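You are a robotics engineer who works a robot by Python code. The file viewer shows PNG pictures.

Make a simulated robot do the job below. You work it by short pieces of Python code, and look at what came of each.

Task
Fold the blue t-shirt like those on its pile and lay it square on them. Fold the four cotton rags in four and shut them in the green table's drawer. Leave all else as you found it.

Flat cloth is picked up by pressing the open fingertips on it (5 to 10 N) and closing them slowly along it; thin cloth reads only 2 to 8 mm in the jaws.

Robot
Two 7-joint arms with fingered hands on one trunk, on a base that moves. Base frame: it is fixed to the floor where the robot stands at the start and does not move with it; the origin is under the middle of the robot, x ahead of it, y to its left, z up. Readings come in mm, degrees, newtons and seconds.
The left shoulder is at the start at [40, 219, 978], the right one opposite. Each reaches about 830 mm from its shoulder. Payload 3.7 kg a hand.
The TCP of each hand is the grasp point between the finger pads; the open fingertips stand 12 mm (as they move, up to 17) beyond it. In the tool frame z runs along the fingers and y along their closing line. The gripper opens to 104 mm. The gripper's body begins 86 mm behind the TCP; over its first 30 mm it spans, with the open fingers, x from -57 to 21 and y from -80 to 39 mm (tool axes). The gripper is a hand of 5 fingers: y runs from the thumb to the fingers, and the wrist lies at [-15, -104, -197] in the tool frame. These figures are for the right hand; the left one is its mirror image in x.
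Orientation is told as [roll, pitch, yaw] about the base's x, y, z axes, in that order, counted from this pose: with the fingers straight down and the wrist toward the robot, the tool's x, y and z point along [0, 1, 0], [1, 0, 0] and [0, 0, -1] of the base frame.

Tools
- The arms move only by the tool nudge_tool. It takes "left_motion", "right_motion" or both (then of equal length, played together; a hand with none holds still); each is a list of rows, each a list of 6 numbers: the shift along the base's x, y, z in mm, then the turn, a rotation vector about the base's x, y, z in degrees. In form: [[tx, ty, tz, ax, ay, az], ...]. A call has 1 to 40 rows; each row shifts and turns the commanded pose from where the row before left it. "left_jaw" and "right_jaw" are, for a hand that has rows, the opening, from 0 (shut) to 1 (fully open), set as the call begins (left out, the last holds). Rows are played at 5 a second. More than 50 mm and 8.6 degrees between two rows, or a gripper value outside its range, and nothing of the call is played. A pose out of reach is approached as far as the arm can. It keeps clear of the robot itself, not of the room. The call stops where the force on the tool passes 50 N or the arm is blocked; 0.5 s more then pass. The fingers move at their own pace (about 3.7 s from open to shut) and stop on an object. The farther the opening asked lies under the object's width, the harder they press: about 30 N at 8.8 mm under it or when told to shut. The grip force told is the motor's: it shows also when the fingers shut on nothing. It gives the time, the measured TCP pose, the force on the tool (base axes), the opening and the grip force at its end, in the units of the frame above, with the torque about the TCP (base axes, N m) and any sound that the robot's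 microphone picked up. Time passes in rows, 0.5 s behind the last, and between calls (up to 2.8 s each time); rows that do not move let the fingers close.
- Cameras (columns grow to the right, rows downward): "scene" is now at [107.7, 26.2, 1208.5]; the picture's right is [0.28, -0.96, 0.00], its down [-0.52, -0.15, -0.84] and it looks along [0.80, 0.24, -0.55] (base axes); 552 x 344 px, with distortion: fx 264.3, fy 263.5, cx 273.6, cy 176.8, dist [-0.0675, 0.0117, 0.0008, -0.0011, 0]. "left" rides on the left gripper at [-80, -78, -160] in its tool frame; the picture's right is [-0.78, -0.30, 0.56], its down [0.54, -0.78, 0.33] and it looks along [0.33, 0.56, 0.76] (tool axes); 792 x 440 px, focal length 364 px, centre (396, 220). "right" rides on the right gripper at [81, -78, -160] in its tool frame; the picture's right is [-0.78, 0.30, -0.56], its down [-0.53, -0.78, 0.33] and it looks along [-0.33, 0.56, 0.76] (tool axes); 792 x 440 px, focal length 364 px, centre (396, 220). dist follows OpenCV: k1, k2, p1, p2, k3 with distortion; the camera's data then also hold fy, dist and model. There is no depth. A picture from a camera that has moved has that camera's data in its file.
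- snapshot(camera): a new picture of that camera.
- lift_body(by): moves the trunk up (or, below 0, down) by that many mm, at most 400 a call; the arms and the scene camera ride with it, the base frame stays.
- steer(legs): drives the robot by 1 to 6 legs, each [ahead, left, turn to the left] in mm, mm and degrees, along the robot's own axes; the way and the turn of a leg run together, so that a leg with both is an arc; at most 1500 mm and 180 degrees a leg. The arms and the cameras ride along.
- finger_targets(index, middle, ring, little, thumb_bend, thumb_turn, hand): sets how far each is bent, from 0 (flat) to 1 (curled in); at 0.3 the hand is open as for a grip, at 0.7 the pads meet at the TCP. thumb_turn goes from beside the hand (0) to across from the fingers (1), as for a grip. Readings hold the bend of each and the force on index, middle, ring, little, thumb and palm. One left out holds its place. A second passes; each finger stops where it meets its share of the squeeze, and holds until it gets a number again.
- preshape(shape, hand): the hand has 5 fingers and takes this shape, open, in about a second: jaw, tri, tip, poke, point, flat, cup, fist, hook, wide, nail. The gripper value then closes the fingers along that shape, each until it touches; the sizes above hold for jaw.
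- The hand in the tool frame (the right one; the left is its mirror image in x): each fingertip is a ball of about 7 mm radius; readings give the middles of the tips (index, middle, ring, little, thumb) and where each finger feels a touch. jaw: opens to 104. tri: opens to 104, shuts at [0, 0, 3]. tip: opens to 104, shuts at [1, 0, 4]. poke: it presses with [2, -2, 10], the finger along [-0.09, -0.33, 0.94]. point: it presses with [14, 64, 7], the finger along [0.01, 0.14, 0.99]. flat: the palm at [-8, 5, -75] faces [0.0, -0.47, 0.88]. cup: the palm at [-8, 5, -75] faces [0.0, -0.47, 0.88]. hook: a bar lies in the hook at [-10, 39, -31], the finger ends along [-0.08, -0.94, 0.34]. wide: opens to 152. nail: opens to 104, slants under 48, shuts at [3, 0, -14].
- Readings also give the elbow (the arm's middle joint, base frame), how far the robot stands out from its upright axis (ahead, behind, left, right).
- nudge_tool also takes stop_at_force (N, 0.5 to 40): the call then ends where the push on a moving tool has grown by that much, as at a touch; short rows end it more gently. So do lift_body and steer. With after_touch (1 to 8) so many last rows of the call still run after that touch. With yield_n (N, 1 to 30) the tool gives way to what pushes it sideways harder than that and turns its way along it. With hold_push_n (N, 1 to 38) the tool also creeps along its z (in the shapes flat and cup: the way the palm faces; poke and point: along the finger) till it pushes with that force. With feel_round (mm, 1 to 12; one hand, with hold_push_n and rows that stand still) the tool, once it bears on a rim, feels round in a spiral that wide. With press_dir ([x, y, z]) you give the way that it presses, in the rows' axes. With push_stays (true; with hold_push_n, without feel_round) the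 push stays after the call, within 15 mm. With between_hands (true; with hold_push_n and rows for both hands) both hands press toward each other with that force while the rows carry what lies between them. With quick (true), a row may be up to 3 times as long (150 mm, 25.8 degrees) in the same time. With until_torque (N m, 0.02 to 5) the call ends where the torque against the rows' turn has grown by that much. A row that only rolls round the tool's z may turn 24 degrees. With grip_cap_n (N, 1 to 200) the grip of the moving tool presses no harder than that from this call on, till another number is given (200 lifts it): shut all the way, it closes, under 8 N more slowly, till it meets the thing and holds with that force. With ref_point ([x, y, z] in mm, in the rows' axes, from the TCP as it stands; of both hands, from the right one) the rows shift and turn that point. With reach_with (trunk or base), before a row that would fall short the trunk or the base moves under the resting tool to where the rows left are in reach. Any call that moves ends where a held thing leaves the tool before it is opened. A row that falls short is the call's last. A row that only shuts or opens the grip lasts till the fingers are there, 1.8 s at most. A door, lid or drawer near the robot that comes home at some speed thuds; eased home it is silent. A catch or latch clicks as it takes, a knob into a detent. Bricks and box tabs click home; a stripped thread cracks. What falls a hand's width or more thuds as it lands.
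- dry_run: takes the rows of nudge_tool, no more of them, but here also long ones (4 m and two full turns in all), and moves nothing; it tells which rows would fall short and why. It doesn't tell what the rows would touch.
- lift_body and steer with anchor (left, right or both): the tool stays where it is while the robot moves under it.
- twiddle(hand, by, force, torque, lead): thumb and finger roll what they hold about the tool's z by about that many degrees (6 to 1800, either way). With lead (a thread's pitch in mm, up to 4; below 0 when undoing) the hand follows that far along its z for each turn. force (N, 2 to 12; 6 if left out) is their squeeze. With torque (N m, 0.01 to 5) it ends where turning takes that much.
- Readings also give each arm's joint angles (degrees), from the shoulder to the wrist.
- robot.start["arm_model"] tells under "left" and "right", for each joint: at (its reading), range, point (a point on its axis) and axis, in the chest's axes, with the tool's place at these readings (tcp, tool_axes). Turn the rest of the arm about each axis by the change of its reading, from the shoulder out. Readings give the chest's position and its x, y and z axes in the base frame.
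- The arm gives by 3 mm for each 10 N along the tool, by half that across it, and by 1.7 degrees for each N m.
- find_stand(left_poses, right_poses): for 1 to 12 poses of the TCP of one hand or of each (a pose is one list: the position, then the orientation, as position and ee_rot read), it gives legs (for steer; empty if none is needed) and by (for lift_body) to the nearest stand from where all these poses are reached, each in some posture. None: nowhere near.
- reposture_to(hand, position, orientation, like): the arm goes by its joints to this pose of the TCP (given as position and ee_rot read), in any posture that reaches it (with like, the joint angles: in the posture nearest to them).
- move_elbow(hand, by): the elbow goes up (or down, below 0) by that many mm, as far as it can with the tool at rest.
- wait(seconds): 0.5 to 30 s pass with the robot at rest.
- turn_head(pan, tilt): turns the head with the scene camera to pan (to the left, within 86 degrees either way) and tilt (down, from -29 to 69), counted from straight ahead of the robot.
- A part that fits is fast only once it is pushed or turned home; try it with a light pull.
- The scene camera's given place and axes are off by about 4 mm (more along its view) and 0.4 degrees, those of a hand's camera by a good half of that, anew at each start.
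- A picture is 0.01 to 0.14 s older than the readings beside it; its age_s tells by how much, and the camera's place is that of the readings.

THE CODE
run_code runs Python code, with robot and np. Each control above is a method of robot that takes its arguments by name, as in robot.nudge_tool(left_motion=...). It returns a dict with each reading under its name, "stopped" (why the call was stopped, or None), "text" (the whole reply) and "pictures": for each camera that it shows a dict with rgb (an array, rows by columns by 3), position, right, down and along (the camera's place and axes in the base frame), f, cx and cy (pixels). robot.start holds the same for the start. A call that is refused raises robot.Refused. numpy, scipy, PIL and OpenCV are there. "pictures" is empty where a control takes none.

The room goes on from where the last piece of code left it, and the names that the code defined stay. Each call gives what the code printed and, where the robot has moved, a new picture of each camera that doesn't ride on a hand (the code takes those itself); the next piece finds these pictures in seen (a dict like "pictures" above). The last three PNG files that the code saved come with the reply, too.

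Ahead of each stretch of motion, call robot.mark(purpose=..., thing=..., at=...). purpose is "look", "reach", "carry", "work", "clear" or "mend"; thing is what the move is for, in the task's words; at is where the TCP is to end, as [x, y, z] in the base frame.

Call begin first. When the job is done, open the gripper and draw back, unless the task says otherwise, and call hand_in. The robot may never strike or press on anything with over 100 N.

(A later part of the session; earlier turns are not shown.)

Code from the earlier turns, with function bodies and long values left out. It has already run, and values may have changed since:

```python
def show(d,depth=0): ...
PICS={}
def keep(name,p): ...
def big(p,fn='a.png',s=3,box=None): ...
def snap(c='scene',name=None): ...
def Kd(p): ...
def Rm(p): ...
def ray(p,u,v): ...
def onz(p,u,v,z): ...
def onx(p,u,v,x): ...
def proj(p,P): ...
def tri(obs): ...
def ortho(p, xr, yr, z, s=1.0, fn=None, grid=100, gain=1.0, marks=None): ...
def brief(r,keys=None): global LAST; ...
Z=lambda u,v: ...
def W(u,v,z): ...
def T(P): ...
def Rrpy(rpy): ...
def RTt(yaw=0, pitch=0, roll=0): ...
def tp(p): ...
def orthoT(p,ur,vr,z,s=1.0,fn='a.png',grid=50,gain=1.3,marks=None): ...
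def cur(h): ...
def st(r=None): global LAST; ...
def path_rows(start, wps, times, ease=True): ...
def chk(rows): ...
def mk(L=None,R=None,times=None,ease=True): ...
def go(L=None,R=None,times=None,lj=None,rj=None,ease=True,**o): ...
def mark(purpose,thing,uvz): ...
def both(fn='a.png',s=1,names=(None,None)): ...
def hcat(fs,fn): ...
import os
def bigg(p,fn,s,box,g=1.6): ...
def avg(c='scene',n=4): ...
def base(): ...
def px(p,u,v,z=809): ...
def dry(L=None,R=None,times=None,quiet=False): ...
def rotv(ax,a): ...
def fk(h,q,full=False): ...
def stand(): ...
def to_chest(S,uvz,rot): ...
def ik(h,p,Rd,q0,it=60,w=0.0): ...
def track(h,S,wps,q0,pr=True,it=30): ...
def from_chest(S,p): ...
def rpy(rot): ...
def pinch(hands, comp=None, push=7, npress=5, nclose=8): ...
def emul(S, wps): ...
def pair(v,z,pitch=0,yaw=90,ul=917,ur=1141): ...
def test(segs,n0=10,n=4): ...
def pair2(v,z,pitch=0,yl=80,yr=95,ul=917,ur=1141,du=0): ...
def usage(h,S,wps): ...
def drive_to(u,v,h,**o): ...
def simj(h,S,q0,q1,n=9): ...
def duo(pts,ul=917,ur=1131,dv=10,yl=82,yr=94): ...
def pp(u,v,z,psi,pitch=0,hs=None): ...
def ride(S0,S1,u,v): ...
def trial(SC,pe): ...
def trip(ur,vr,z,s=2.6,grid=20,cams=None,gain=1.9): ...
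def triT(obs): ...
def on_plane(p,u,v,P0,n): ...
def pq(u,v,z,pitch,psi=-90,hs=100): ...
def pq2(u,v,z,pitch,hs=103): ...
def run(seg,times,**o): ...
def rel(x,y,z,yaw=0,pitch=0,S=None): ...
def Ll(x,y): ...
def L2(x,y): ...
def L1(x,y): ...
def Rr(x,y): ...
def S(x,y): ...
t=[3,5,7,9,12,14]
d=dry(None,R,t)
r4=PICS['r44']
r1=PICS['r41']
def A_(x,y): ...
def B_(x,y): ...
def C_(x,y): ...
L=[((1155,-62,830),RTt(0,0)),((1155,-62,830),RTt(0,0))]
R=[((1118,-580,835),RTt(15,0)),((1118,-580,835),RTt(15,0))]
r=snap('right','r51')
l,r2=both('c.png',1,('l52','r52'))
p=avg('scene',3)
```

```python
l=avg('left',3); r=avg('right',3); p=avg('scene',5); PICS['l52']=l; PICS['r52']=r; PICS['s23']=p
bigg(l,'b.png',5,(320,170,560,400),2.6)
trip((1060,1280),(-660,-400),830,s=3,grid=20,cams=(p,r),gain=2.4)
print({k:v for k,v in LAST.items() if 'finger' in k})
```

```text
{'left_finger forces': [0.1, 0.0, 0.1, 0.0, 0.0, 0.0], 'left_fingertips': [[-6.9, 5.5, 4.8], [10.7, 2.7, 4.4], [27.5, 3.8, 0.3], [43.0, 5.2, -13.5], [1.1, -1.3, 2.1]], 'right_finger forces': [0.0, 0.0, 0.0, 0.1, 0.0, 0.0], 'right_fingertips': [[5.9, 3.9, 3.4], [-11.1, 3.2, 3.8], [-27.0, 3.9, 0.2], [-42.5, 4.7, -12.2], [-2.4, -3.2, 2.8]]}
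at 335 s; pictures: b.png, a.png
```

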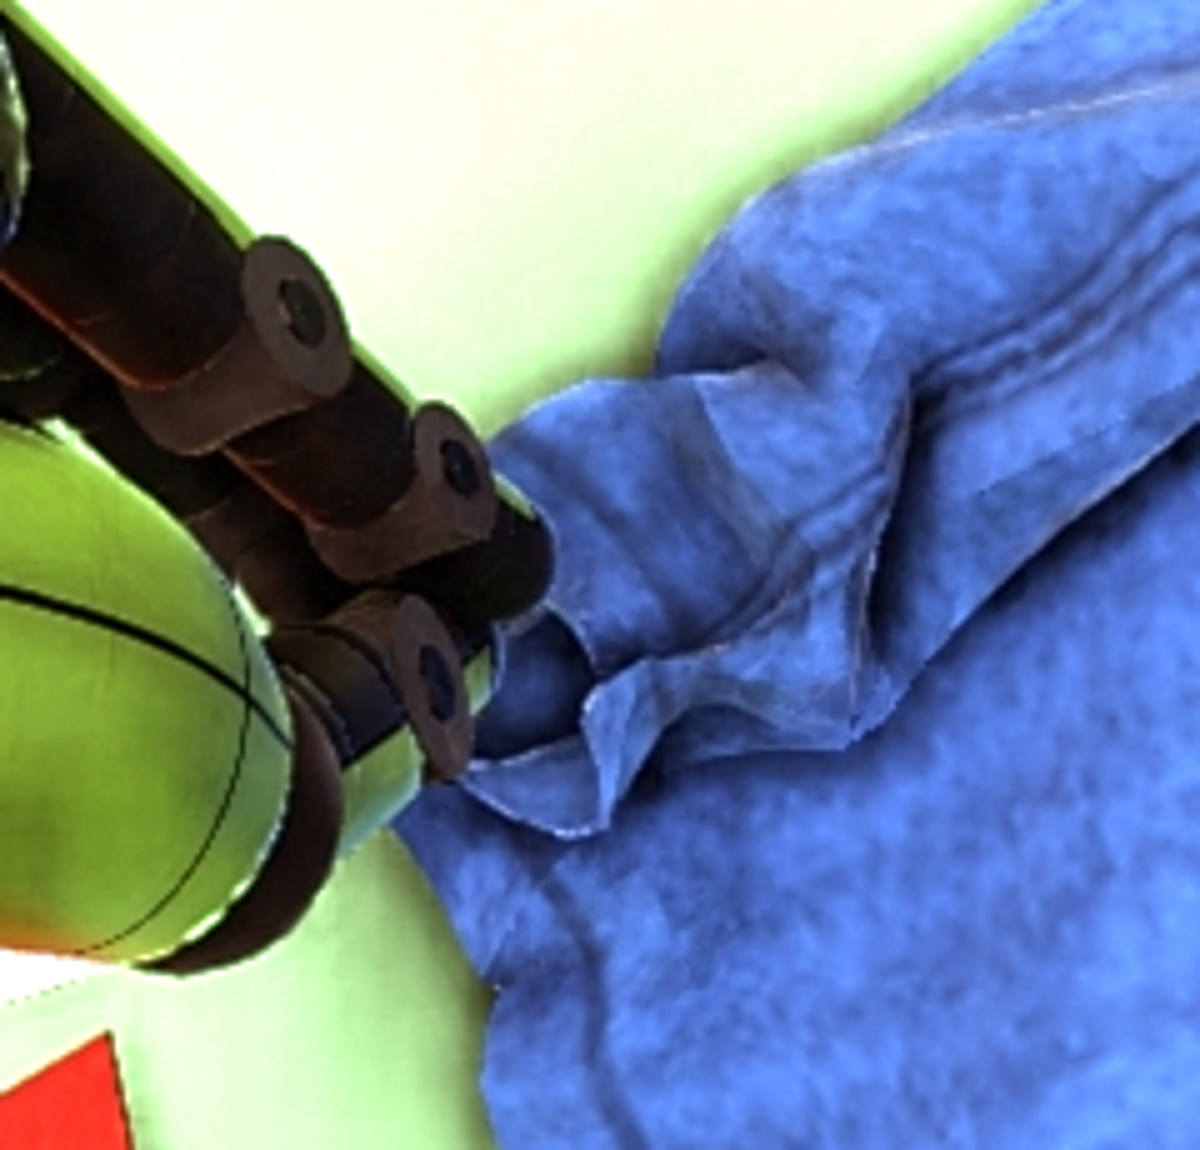

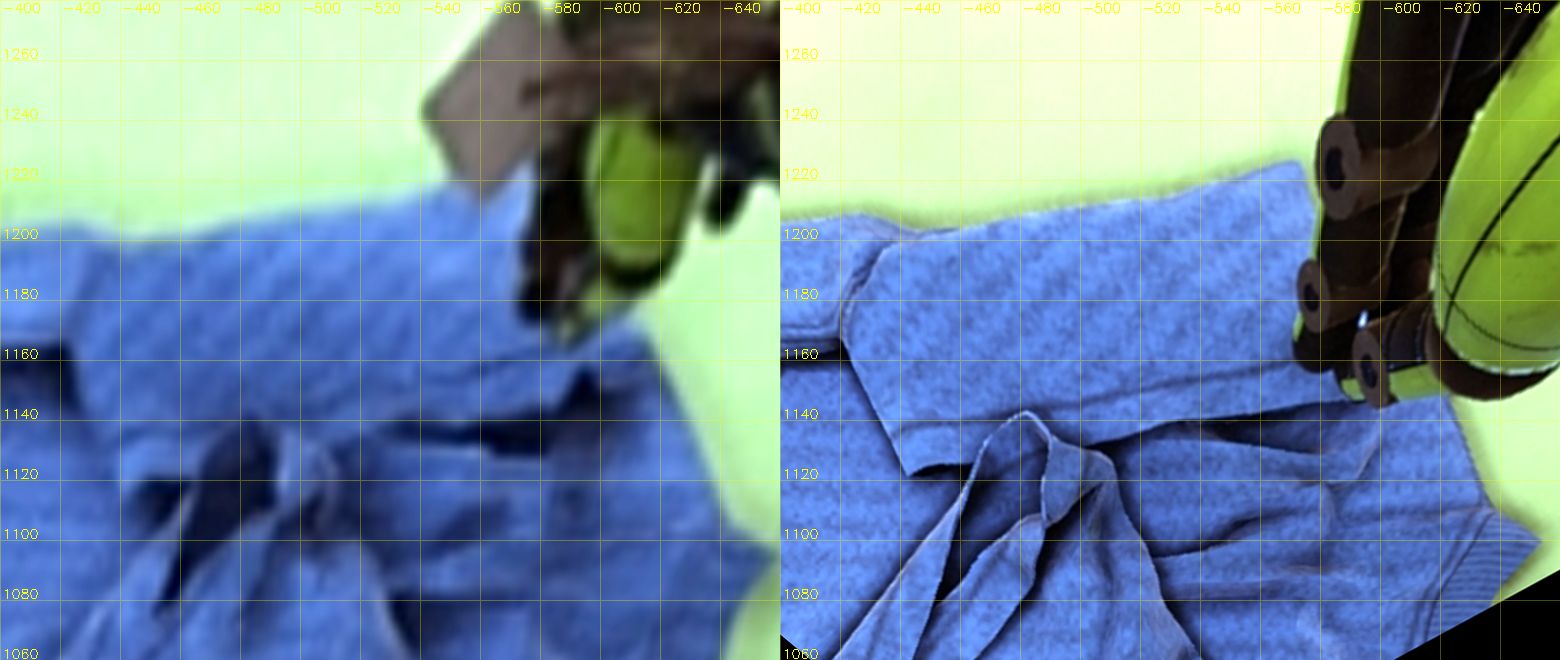

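```python
l=PICS['l52']; p=PICS['s23']
trip((1090,1230),(-170,10),825,s=4.4,grid=20,cams=(p,l),gain=2.6)
bigg(p,'b.png',16,(115,160,185,205),2.4)
```

```text
at 335 s; pictures: a.png, b.png
```

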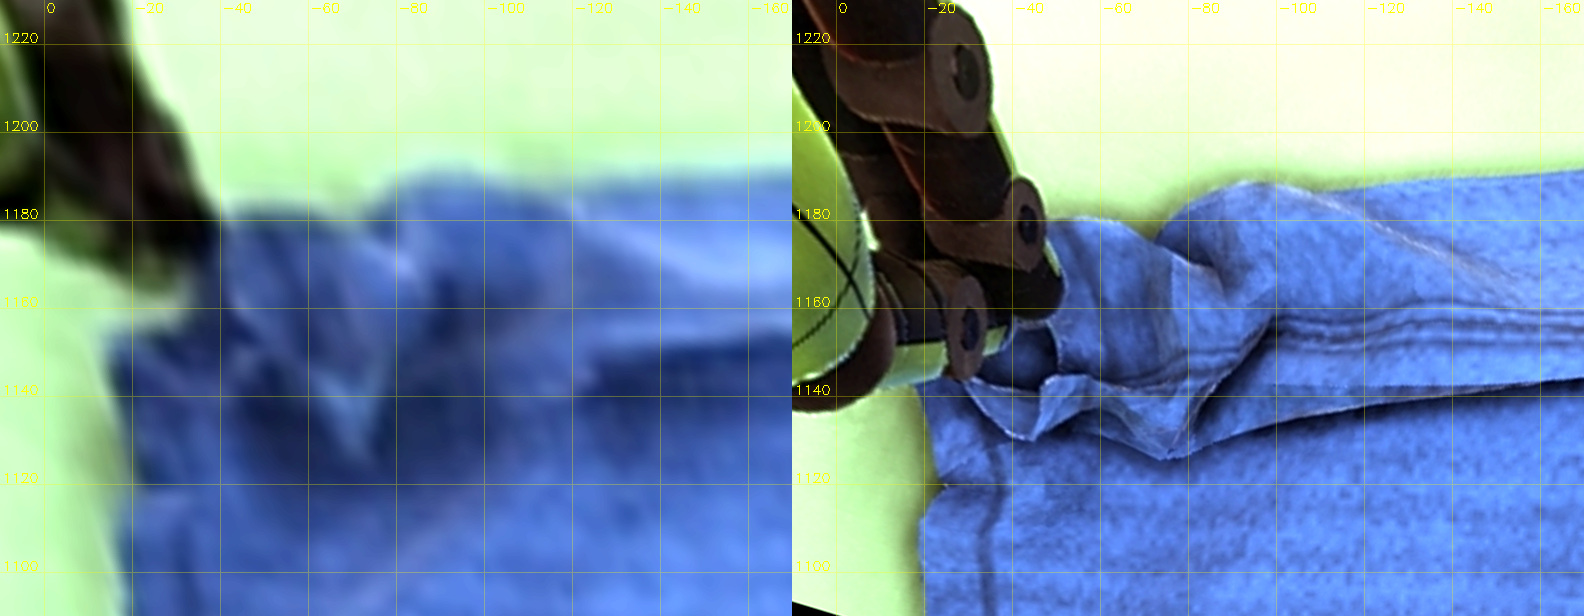

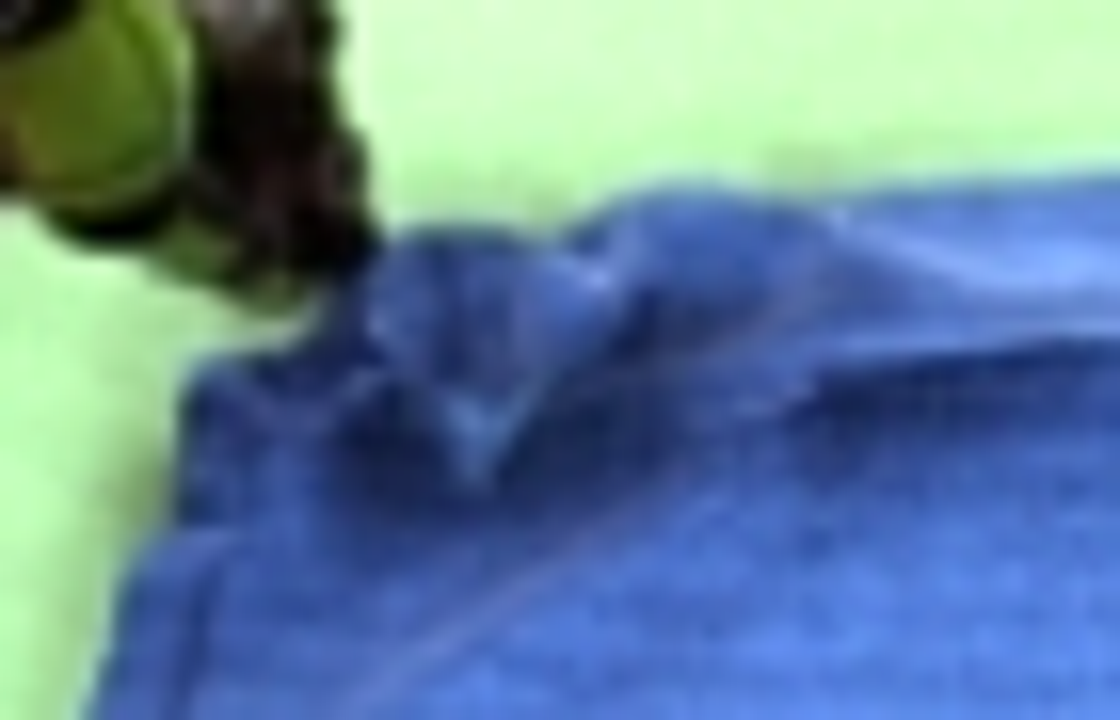

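```python
mark('mend','blue t-shirt: far sleeve and far hem corner, after the first pinch slid off',(1226,-556,850))
L=[((1148,-54,862),RTt(0,0)),((1143,-60,862),RTt(0,0))]
R=[((1205,-560,880),RTt(12,0)),((1226,-556,856),RTt(12,0))]
go(L,R,[5,8],lj=0.32,rj=0.32)
l=avg('left',3); r=avg('right',3); p=avg('scene',5); PICS['l53']=l; PICS['r53']=r; PICS['s24']=p
bigg(l,'b.png',5,(320,170,560,400),2.6)
trip((1090,1230),(-170,10),825,s=4.4,grid=20,cams=(p,l),gain=2.6)
orthoT(r,(1130,1280),(-640,-440),816,5,'c.png',grid=20,gain=2.4)
```

```text
t=337.1 stopped=None base(u,v,h)=[ 618. -404.],1.3 chestz=1197.6
  left: [1142.6  -59.4  861.5] rot [0.2 0.4 0.4] F [0.3, 0.1, -0.3] w 32.0 g 0.1 ff [0.1, 0.0, 0.0, 0.0, 0.1, 0.0] elbow [ 781.   89. 1109.]
  right: [1226.4 -555.7  855.9] rot [-0.  -0.1 11.9] F [-0.1, 0.1, 0.0] w 33.2 g 0.1 ff [0.0, 0.0, 0.0, 0.0, 0.0, 0.0] elbow [ 928. -791. 1146.]
  >> left joints allow a turn about the tool's z of: [120.0, -160.0]
  >> right joints allow a turn about the tool's z of: [110.0, -20.0]
at 337 s; pictures: scene, b.png, a.png, c.png
```

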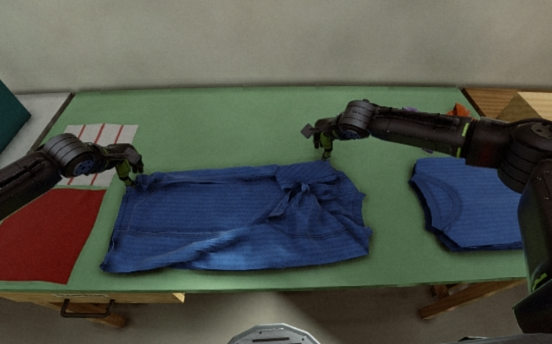

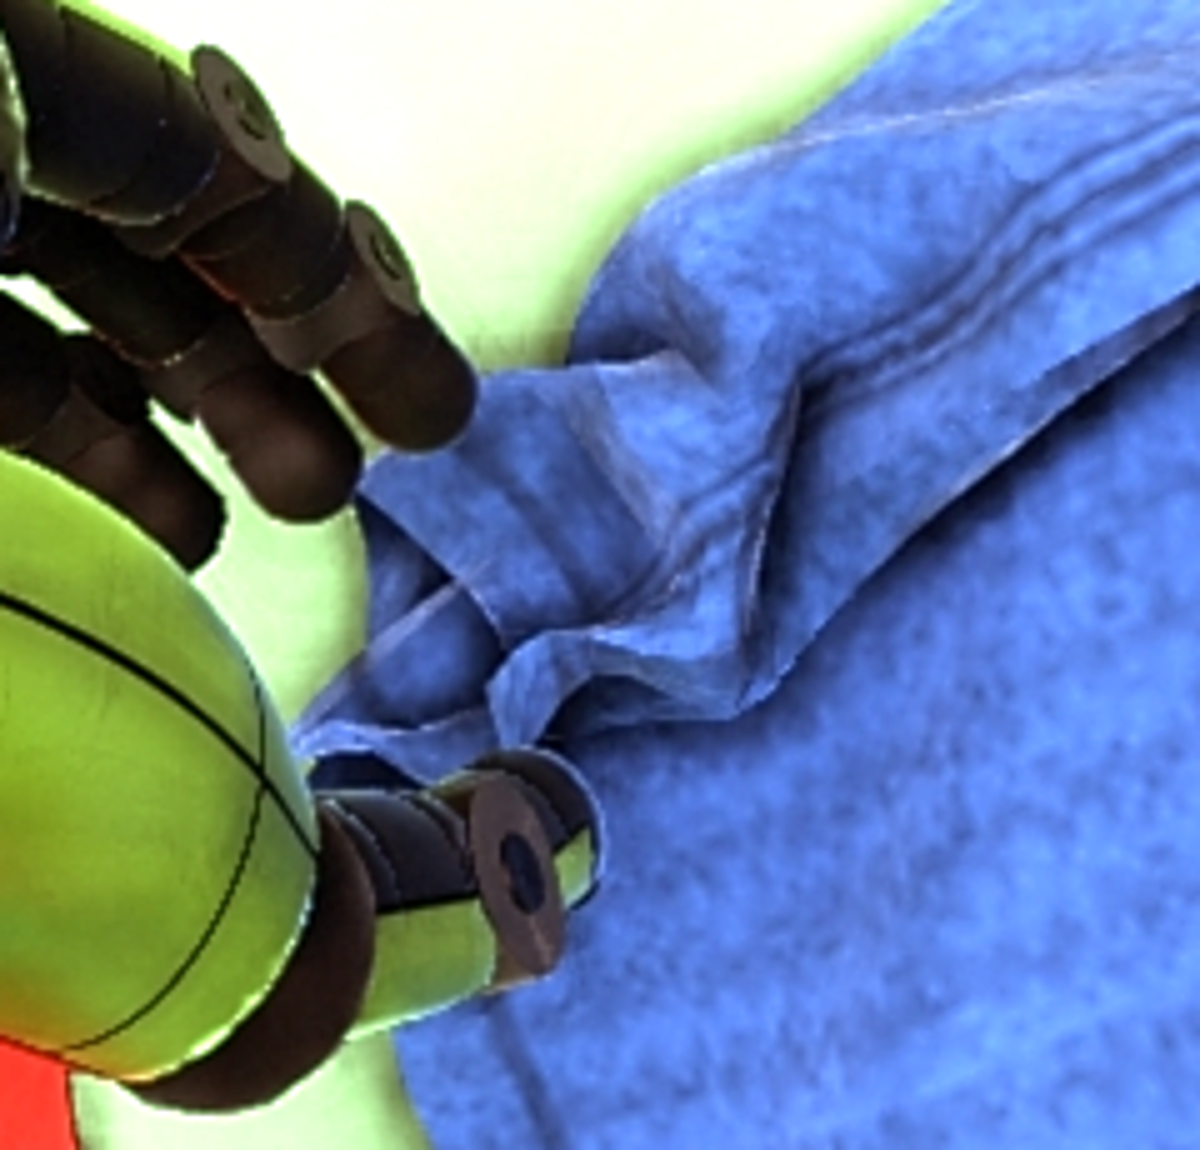

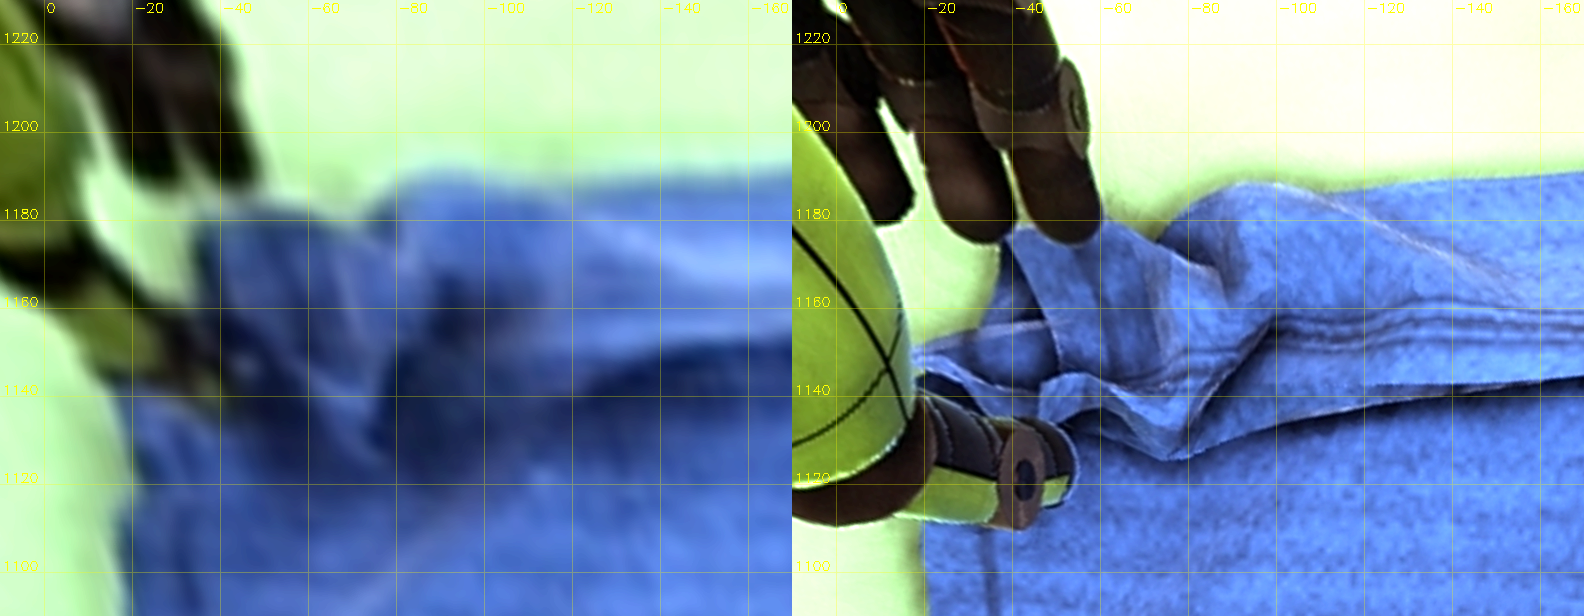

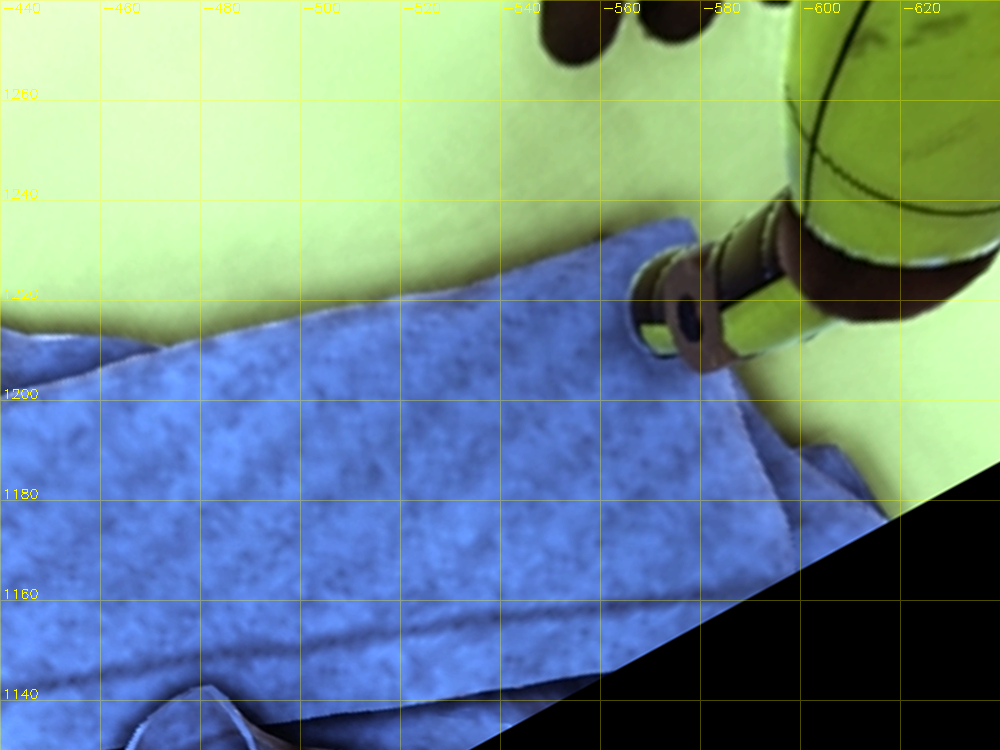

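```python
mark('reach','blue t-shirt: far hem corner and far sleeve',(1226,-556,820))
go([((1138,-60,842),RTt(0,0)),((1137,-60,825),RTt(0,0))],[((1227,-556,846),RTt(12,-2)),((1227,-556,832),RTt(12,-3))],[2,4])
go([((1152,-60,825),RTt(0,0)),((1152,-60,825),RTt(0,0))],None,[5,8],lj=0,ease=False)
pinch(['right'],comp={'right':14},push=7)
mark('work','blue t-shirt: spread the far side',(1250,-560,865))
go([((1165,-48,860),RTt(0,0))],[((1250,-560,865),RTt(10,-3))],[5])
l,r=both('c.png',1,('l54','r54'))
bigg(l,'t1.png',2.6,(300,120,660,440),2.4); bigg(r,'t2.png',2.6,(130,120,490,440),2.4); hcat(['t1.png','t2.png'],'b.png'); os.remove('t1.png'); os.remove('t2.png')
p=avg('scene',3); bigg(p,'a.png',4.8,(90,125,390,290),1.9)
```

```text
t=338.4 stopped=None base(u,v,h)=[ 618. -404.],1.3 chestz=1197.6
  left: [1136.7  -60.9  824.7] rot [-0.4  0.  -0.1] F [0.6, -0.2, 0.3] w 32.0 g 0.1 ff [0.0, 0.0, 0.0, 0.0, 0.1, 0.0] elbow [ 777.   86. 1096.]
  right: [1227.3 -556.5  832.1] rot [ 0.1 -2.7 12.3] F [-0.1, -0.1, -0.1] w 33.2 g 0.1 ff [0.0, 0.1, 0.0, 0.0, 0.1, 0.0] elbow [ 923. -792. 1129.]
  >> left joints allow a turn about the tool's z of: [110.0, -160.0]
  >> right joints allow a turn about the tool's z of: [110.0, -20.0]
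t=340.5 stopped=None base(u,v,h)=[ 618. -404.],1.3 chestz=1197.6
  left: [1152.   -59.8  825.8] rot [ 0.   0.1 -0.1] F [0.1, -0.2, 0.3] w 0.0 g 29.6 ff [0.0, 0.1, 0.1, 0.0, 0.1, 0.0] elbow [ 788.   80. 1093.]
  right: [1227.3 -556.5  831.9] rot [ 0.1 -2.7 12.3] F [-0.2, 0.2, 0.2] w 33.2 g 0.0 ff [0.0, 0.1, 0.0, 0.0, 0.0, 0.0] elbow [ 923. -792. 1129.]
  >> left joints allow a turn about the tool's z of: [100.0, -150.0]
t=341.9 stopped=None base(u,v,h)=[ 618. -404.],1.3 chestz=1197.5
  left: [1151.5  -59.7  826. ] rot [ 0.   0.1 -0.1] F [0.2, -0.3, 0.4] w 0.0 g 30.4 ff [0.0, 0.0, 0.1, 0.0, 0.1, 0.0] elbow [ 789.   79. 1093.]
  right: [1227.2 -555.7  821.2] rot [ 0.1 -2.7 12.3] F [-1.1, -0.1, 5.9] w 33.6 g 0.0 ff [0.0, 0.1, 0.0, 0.0, 0.0, 0.0] elbow [ 925. -789. 1122.]
  >> right joints allow a turn about the tool's z of: [110.0, -20.0]
t=343.9 stopped=None base(u,v,h)=[ 618. -404.],1.3 chestz=1197.5
  left: [1151.6  -59.6  826. ] rot [ 0.   0.1 -0.1] F [0.3, -0.6, 0.3] w 0.0 g 30.2 ff [0.1, 0.0, 0.0, 0.0, 0.0, 0.1] elbow [ 789.   79. 1093.]
  right: [1242.1 -552.3  820.6] rot [ 0.1 -2.8 12.3] F [-1.0, 0.8, 5.6] w 0.0 g 29.9 ff [0.1, 0.1, 0.0, 0.1, 0.0, 0.0] elbow [ 930. -777. 1121.]
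  >> right joints allow a turn about the tool's z of: [100.0, -10.0]
t=345.4 stopped=None base(u,v,h)=[ 618. -404.],1.3 chestz=1197.4
  left: [1165.7  -48.   859.6] rot [ 0.   0.1 -0.1] F [-0.1, 0.0, -0.2] w 0.0 g 30.0 ff [0.0, 0.0, 0.1, 0.0, 0.1, 0.1] elbow [ 793.   81. 1105.]
  right: [1249.6 -560.9  861.7] rot [-0.1 -2.9 10.2] F [-0.1, 0.3, 0.1] w 0.0 g 30.6 ff [0.1, 0.0, 0.1, 0.0, 0.0, 0.0] elbow [ 930. -787. 1140.]
  >> left joints allow a turn about the tool's z of: [100.0, -140.0]
  >> right joints allow a turn about the tool's z of: [100.0, -20.0]
at 346 s; pictures: scene, c.png, b.png, a.png
```

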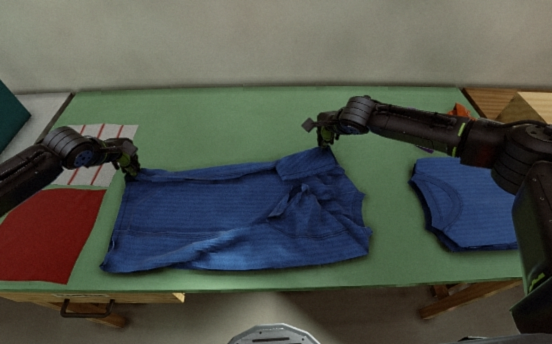

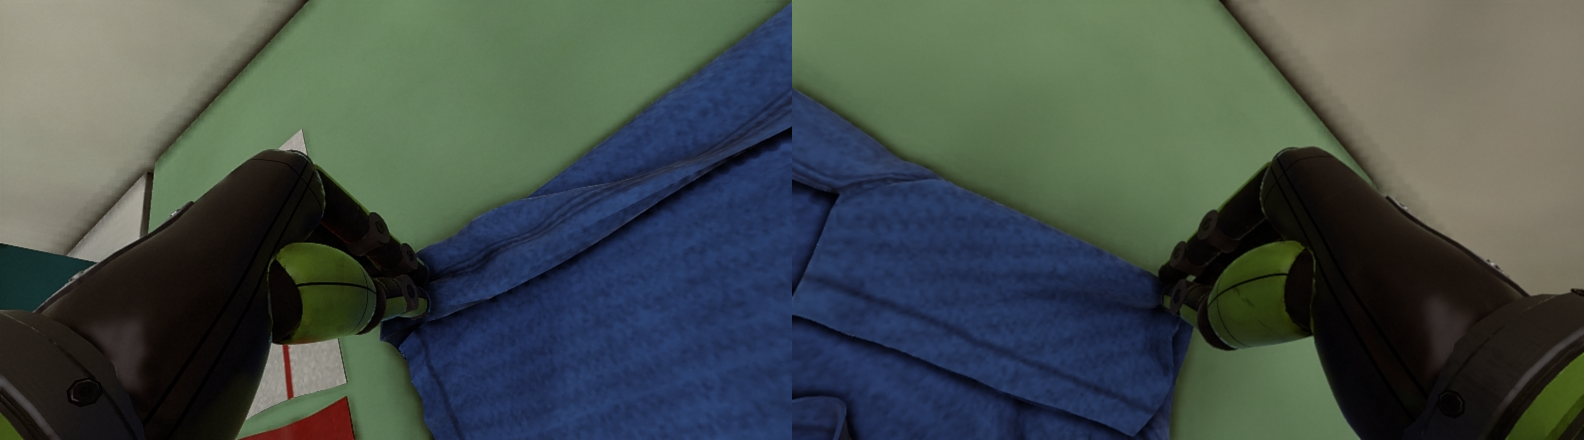

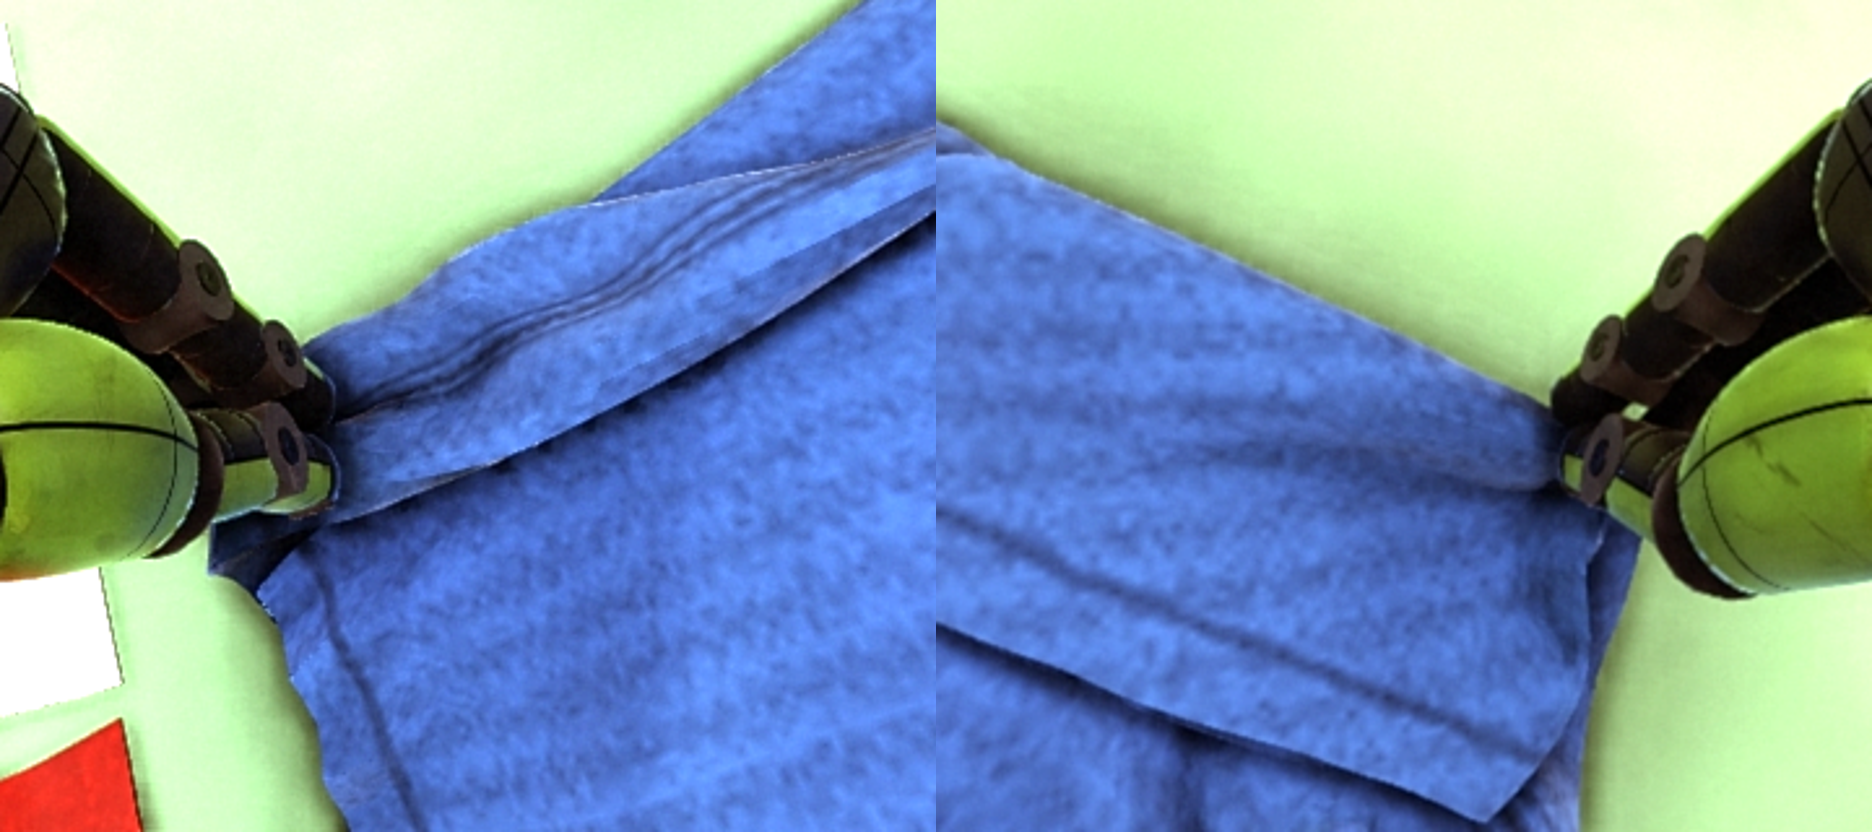

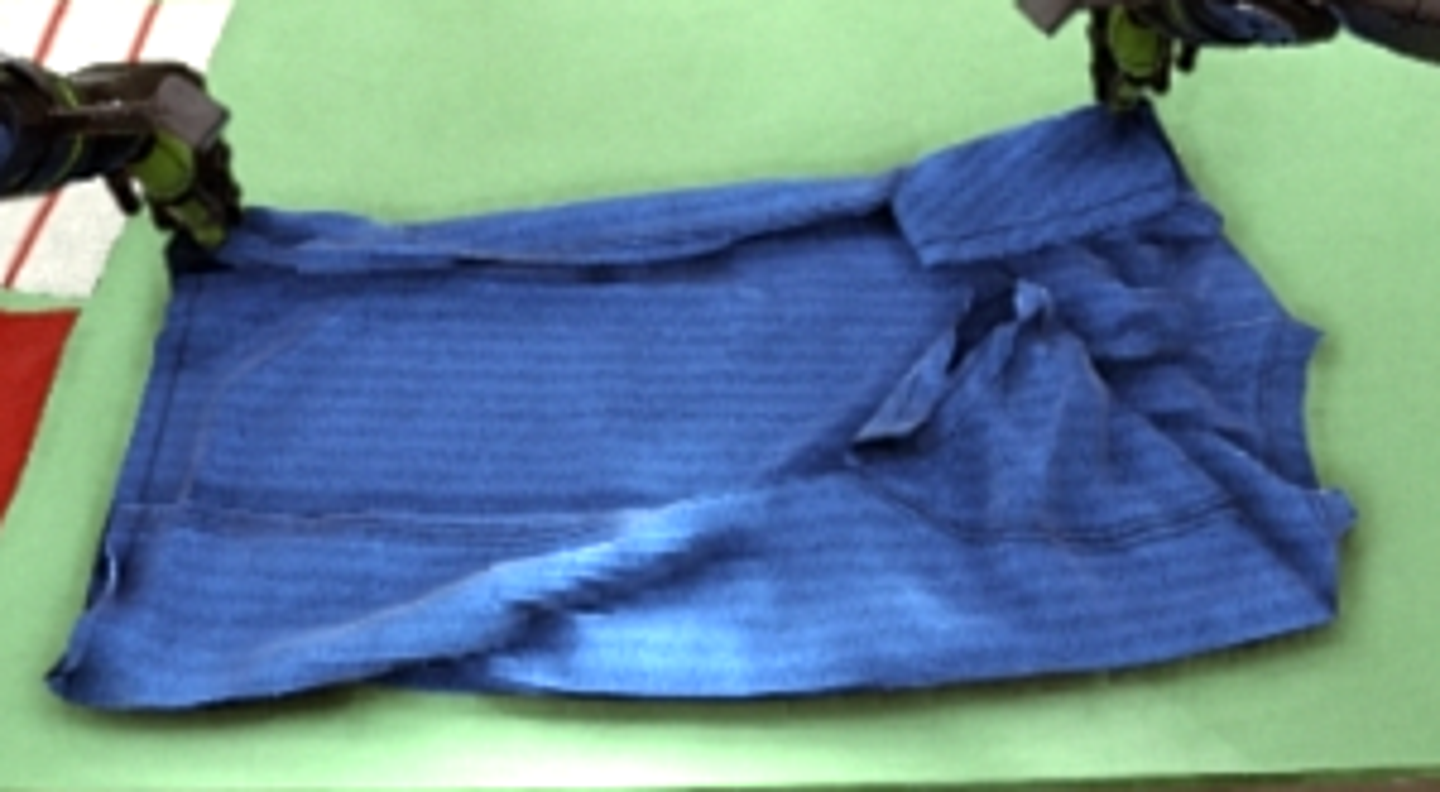

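```python
L=[((1215,-40,858),RTt(0,0)),((1268,-34,846),RTt(0,-4))]
R=[((1300,-566,860),RTt(6,-7)),((1350,-572,850),RTt(3,-14))]
t=[4,9]
d=dry(L,R,t)
if 'every row is in reach' in d['text']:
    mark('work','blue t-shirt: spread the far side',(1350,-572,850))
    go(L,R,t)
    p=avg('scene',4); PICS['s25']=p; orthoT(p,(850,1420),(-760,60),812,1.7,'a.png',grid=50,gain=1.8)
    l,r=both('c.png',1,('l55','r55'))
```

```text
{'left_motion': (13.1, 0.8), 'right_motion': (13.6, 1.5)} every row is in reach
t=347.9 stopped=None base(u,v,h)=[ 618. -404.],1.3 chestz=1196.3
  left: [1267.9  -34.   845.6] rot [-0.  -4.4  0.1] F [-0.3, -0.5, -0.2] w 0.0 g 29.8 ff [0.0, 0.1, 0.1, 0.1, 0.0, 0.0] elbow [ 860.   27. 1088.]
  right: [1349.9 -572.1  850.1] rot [  0.2 -14.1   2.7] F [-0.8, 0.8, -0.6] w 0.0 g 30.1 ff [0.1, 0.0, 0.1, 0.0, 0.0, 0.1] elbow [ 951. -726. 1112.]
  >> left joints allow a turn about the tool's z of: [40.0, -90.0]
  >> right joints allow a turn about the tool's z of: [60.0, -10.0]
at 348 s; pictures: scene, a.png, c.png
```

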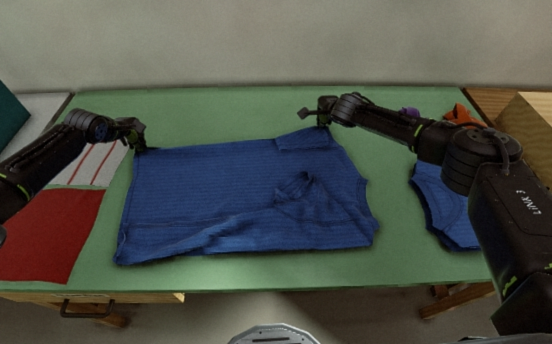

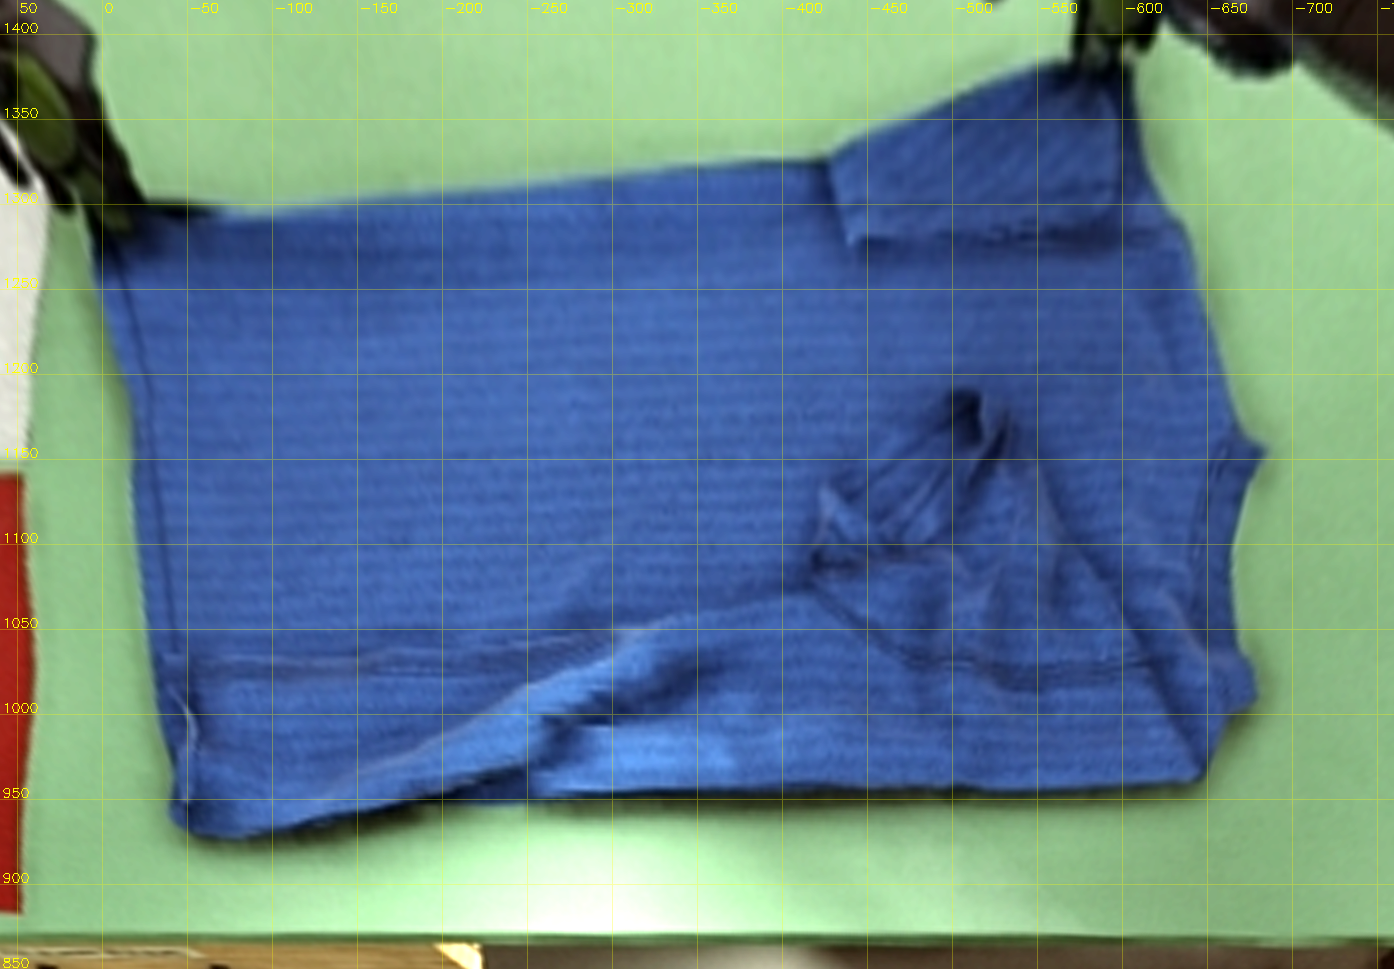

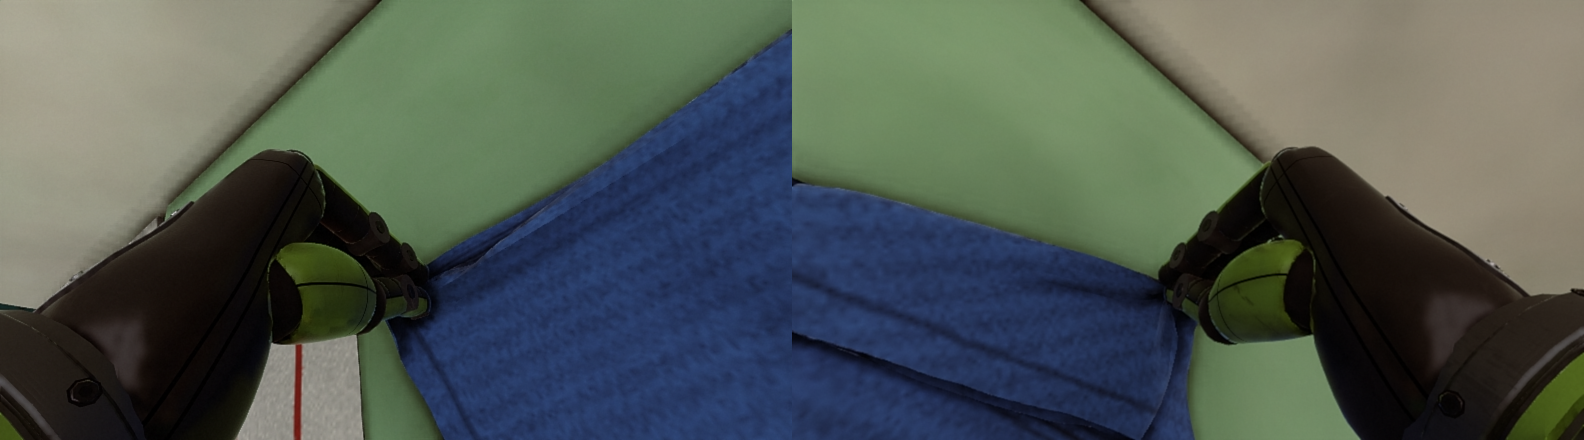

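```python
L=[((1251,-35,866),RTt(0,-6)),((1225,-36,884),RTt(0,-9)),((1200,-37,890),RTt(0,-12))]
R=[((1312,-574,903),RTt(3,-12)),((1266,-576,936),RTt(2,-10)),((1222,-578,945),RTt(2,-8))]
L2=[((1176,-38,878),RTt(0,-15)),((1151,-39,860),RTt(0,-19)),((1136,-40,839),RTt(0,-22)),((1131,-40,829),RTt(0,-23))]
R2=[((1180,-580,925),RTt(2,-9)),((1137,-581,897),RTt(2,-10)),((1111,-582,858),RTt(2,-12)),((1102,-582,843),RTt(2,-12))]
t=[3,5,7,9,12,15,17]
d=dry(L+L2,R+R2,t); assert 'every row is in reach' in d['text']
mark('work','blue t-shirt: fold the far side in',(1102,-582,843))
go(L+L2,R+R2,t)
p=avg('scene',4); PICS['s26']=p; orthoT(p,(850,1420),(-760,60),812,1.7,'a.png',grid=50,gain=1.8)
l,r=both('c.png',1,('l56','r56'))
```

```text
{'left_motion': (16.4, 1.5), 'right_motion': (28.7, 1.1)} every row is in reach
t=352.0 stopped=None base(u,v,h)=[ 618. -404.],1.3 chestz=1196.6
  left: [1130.7  -39.9  829.5] rot [ -0.1 -23.    0.1] F [0.1, 0.0, -0.1] w 0.0 g 30.5 ff [0.0, 0.1, 0.1, 0.0, 0.0, 0.0] elbow [ 714.  101. 1079.]
  right: [1101.7 -581.4  843.1] rot [ -0.2 -12.1   1.8] F [-0.4, 0.3, 0.1] w 0.0 g 29.7 ff [0.0, 0.1, 0.0, 0.1, 0.0, 0.0] elbow [ 859. -860. 1112.]
  >> left joints allow a turn about the tool's z of: [30.0, -150.0]
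  >> right joints allow a turn about the tool's z of: [100.0, -60.0]
at 353 s; pictures: scene, a.png, c.png
```

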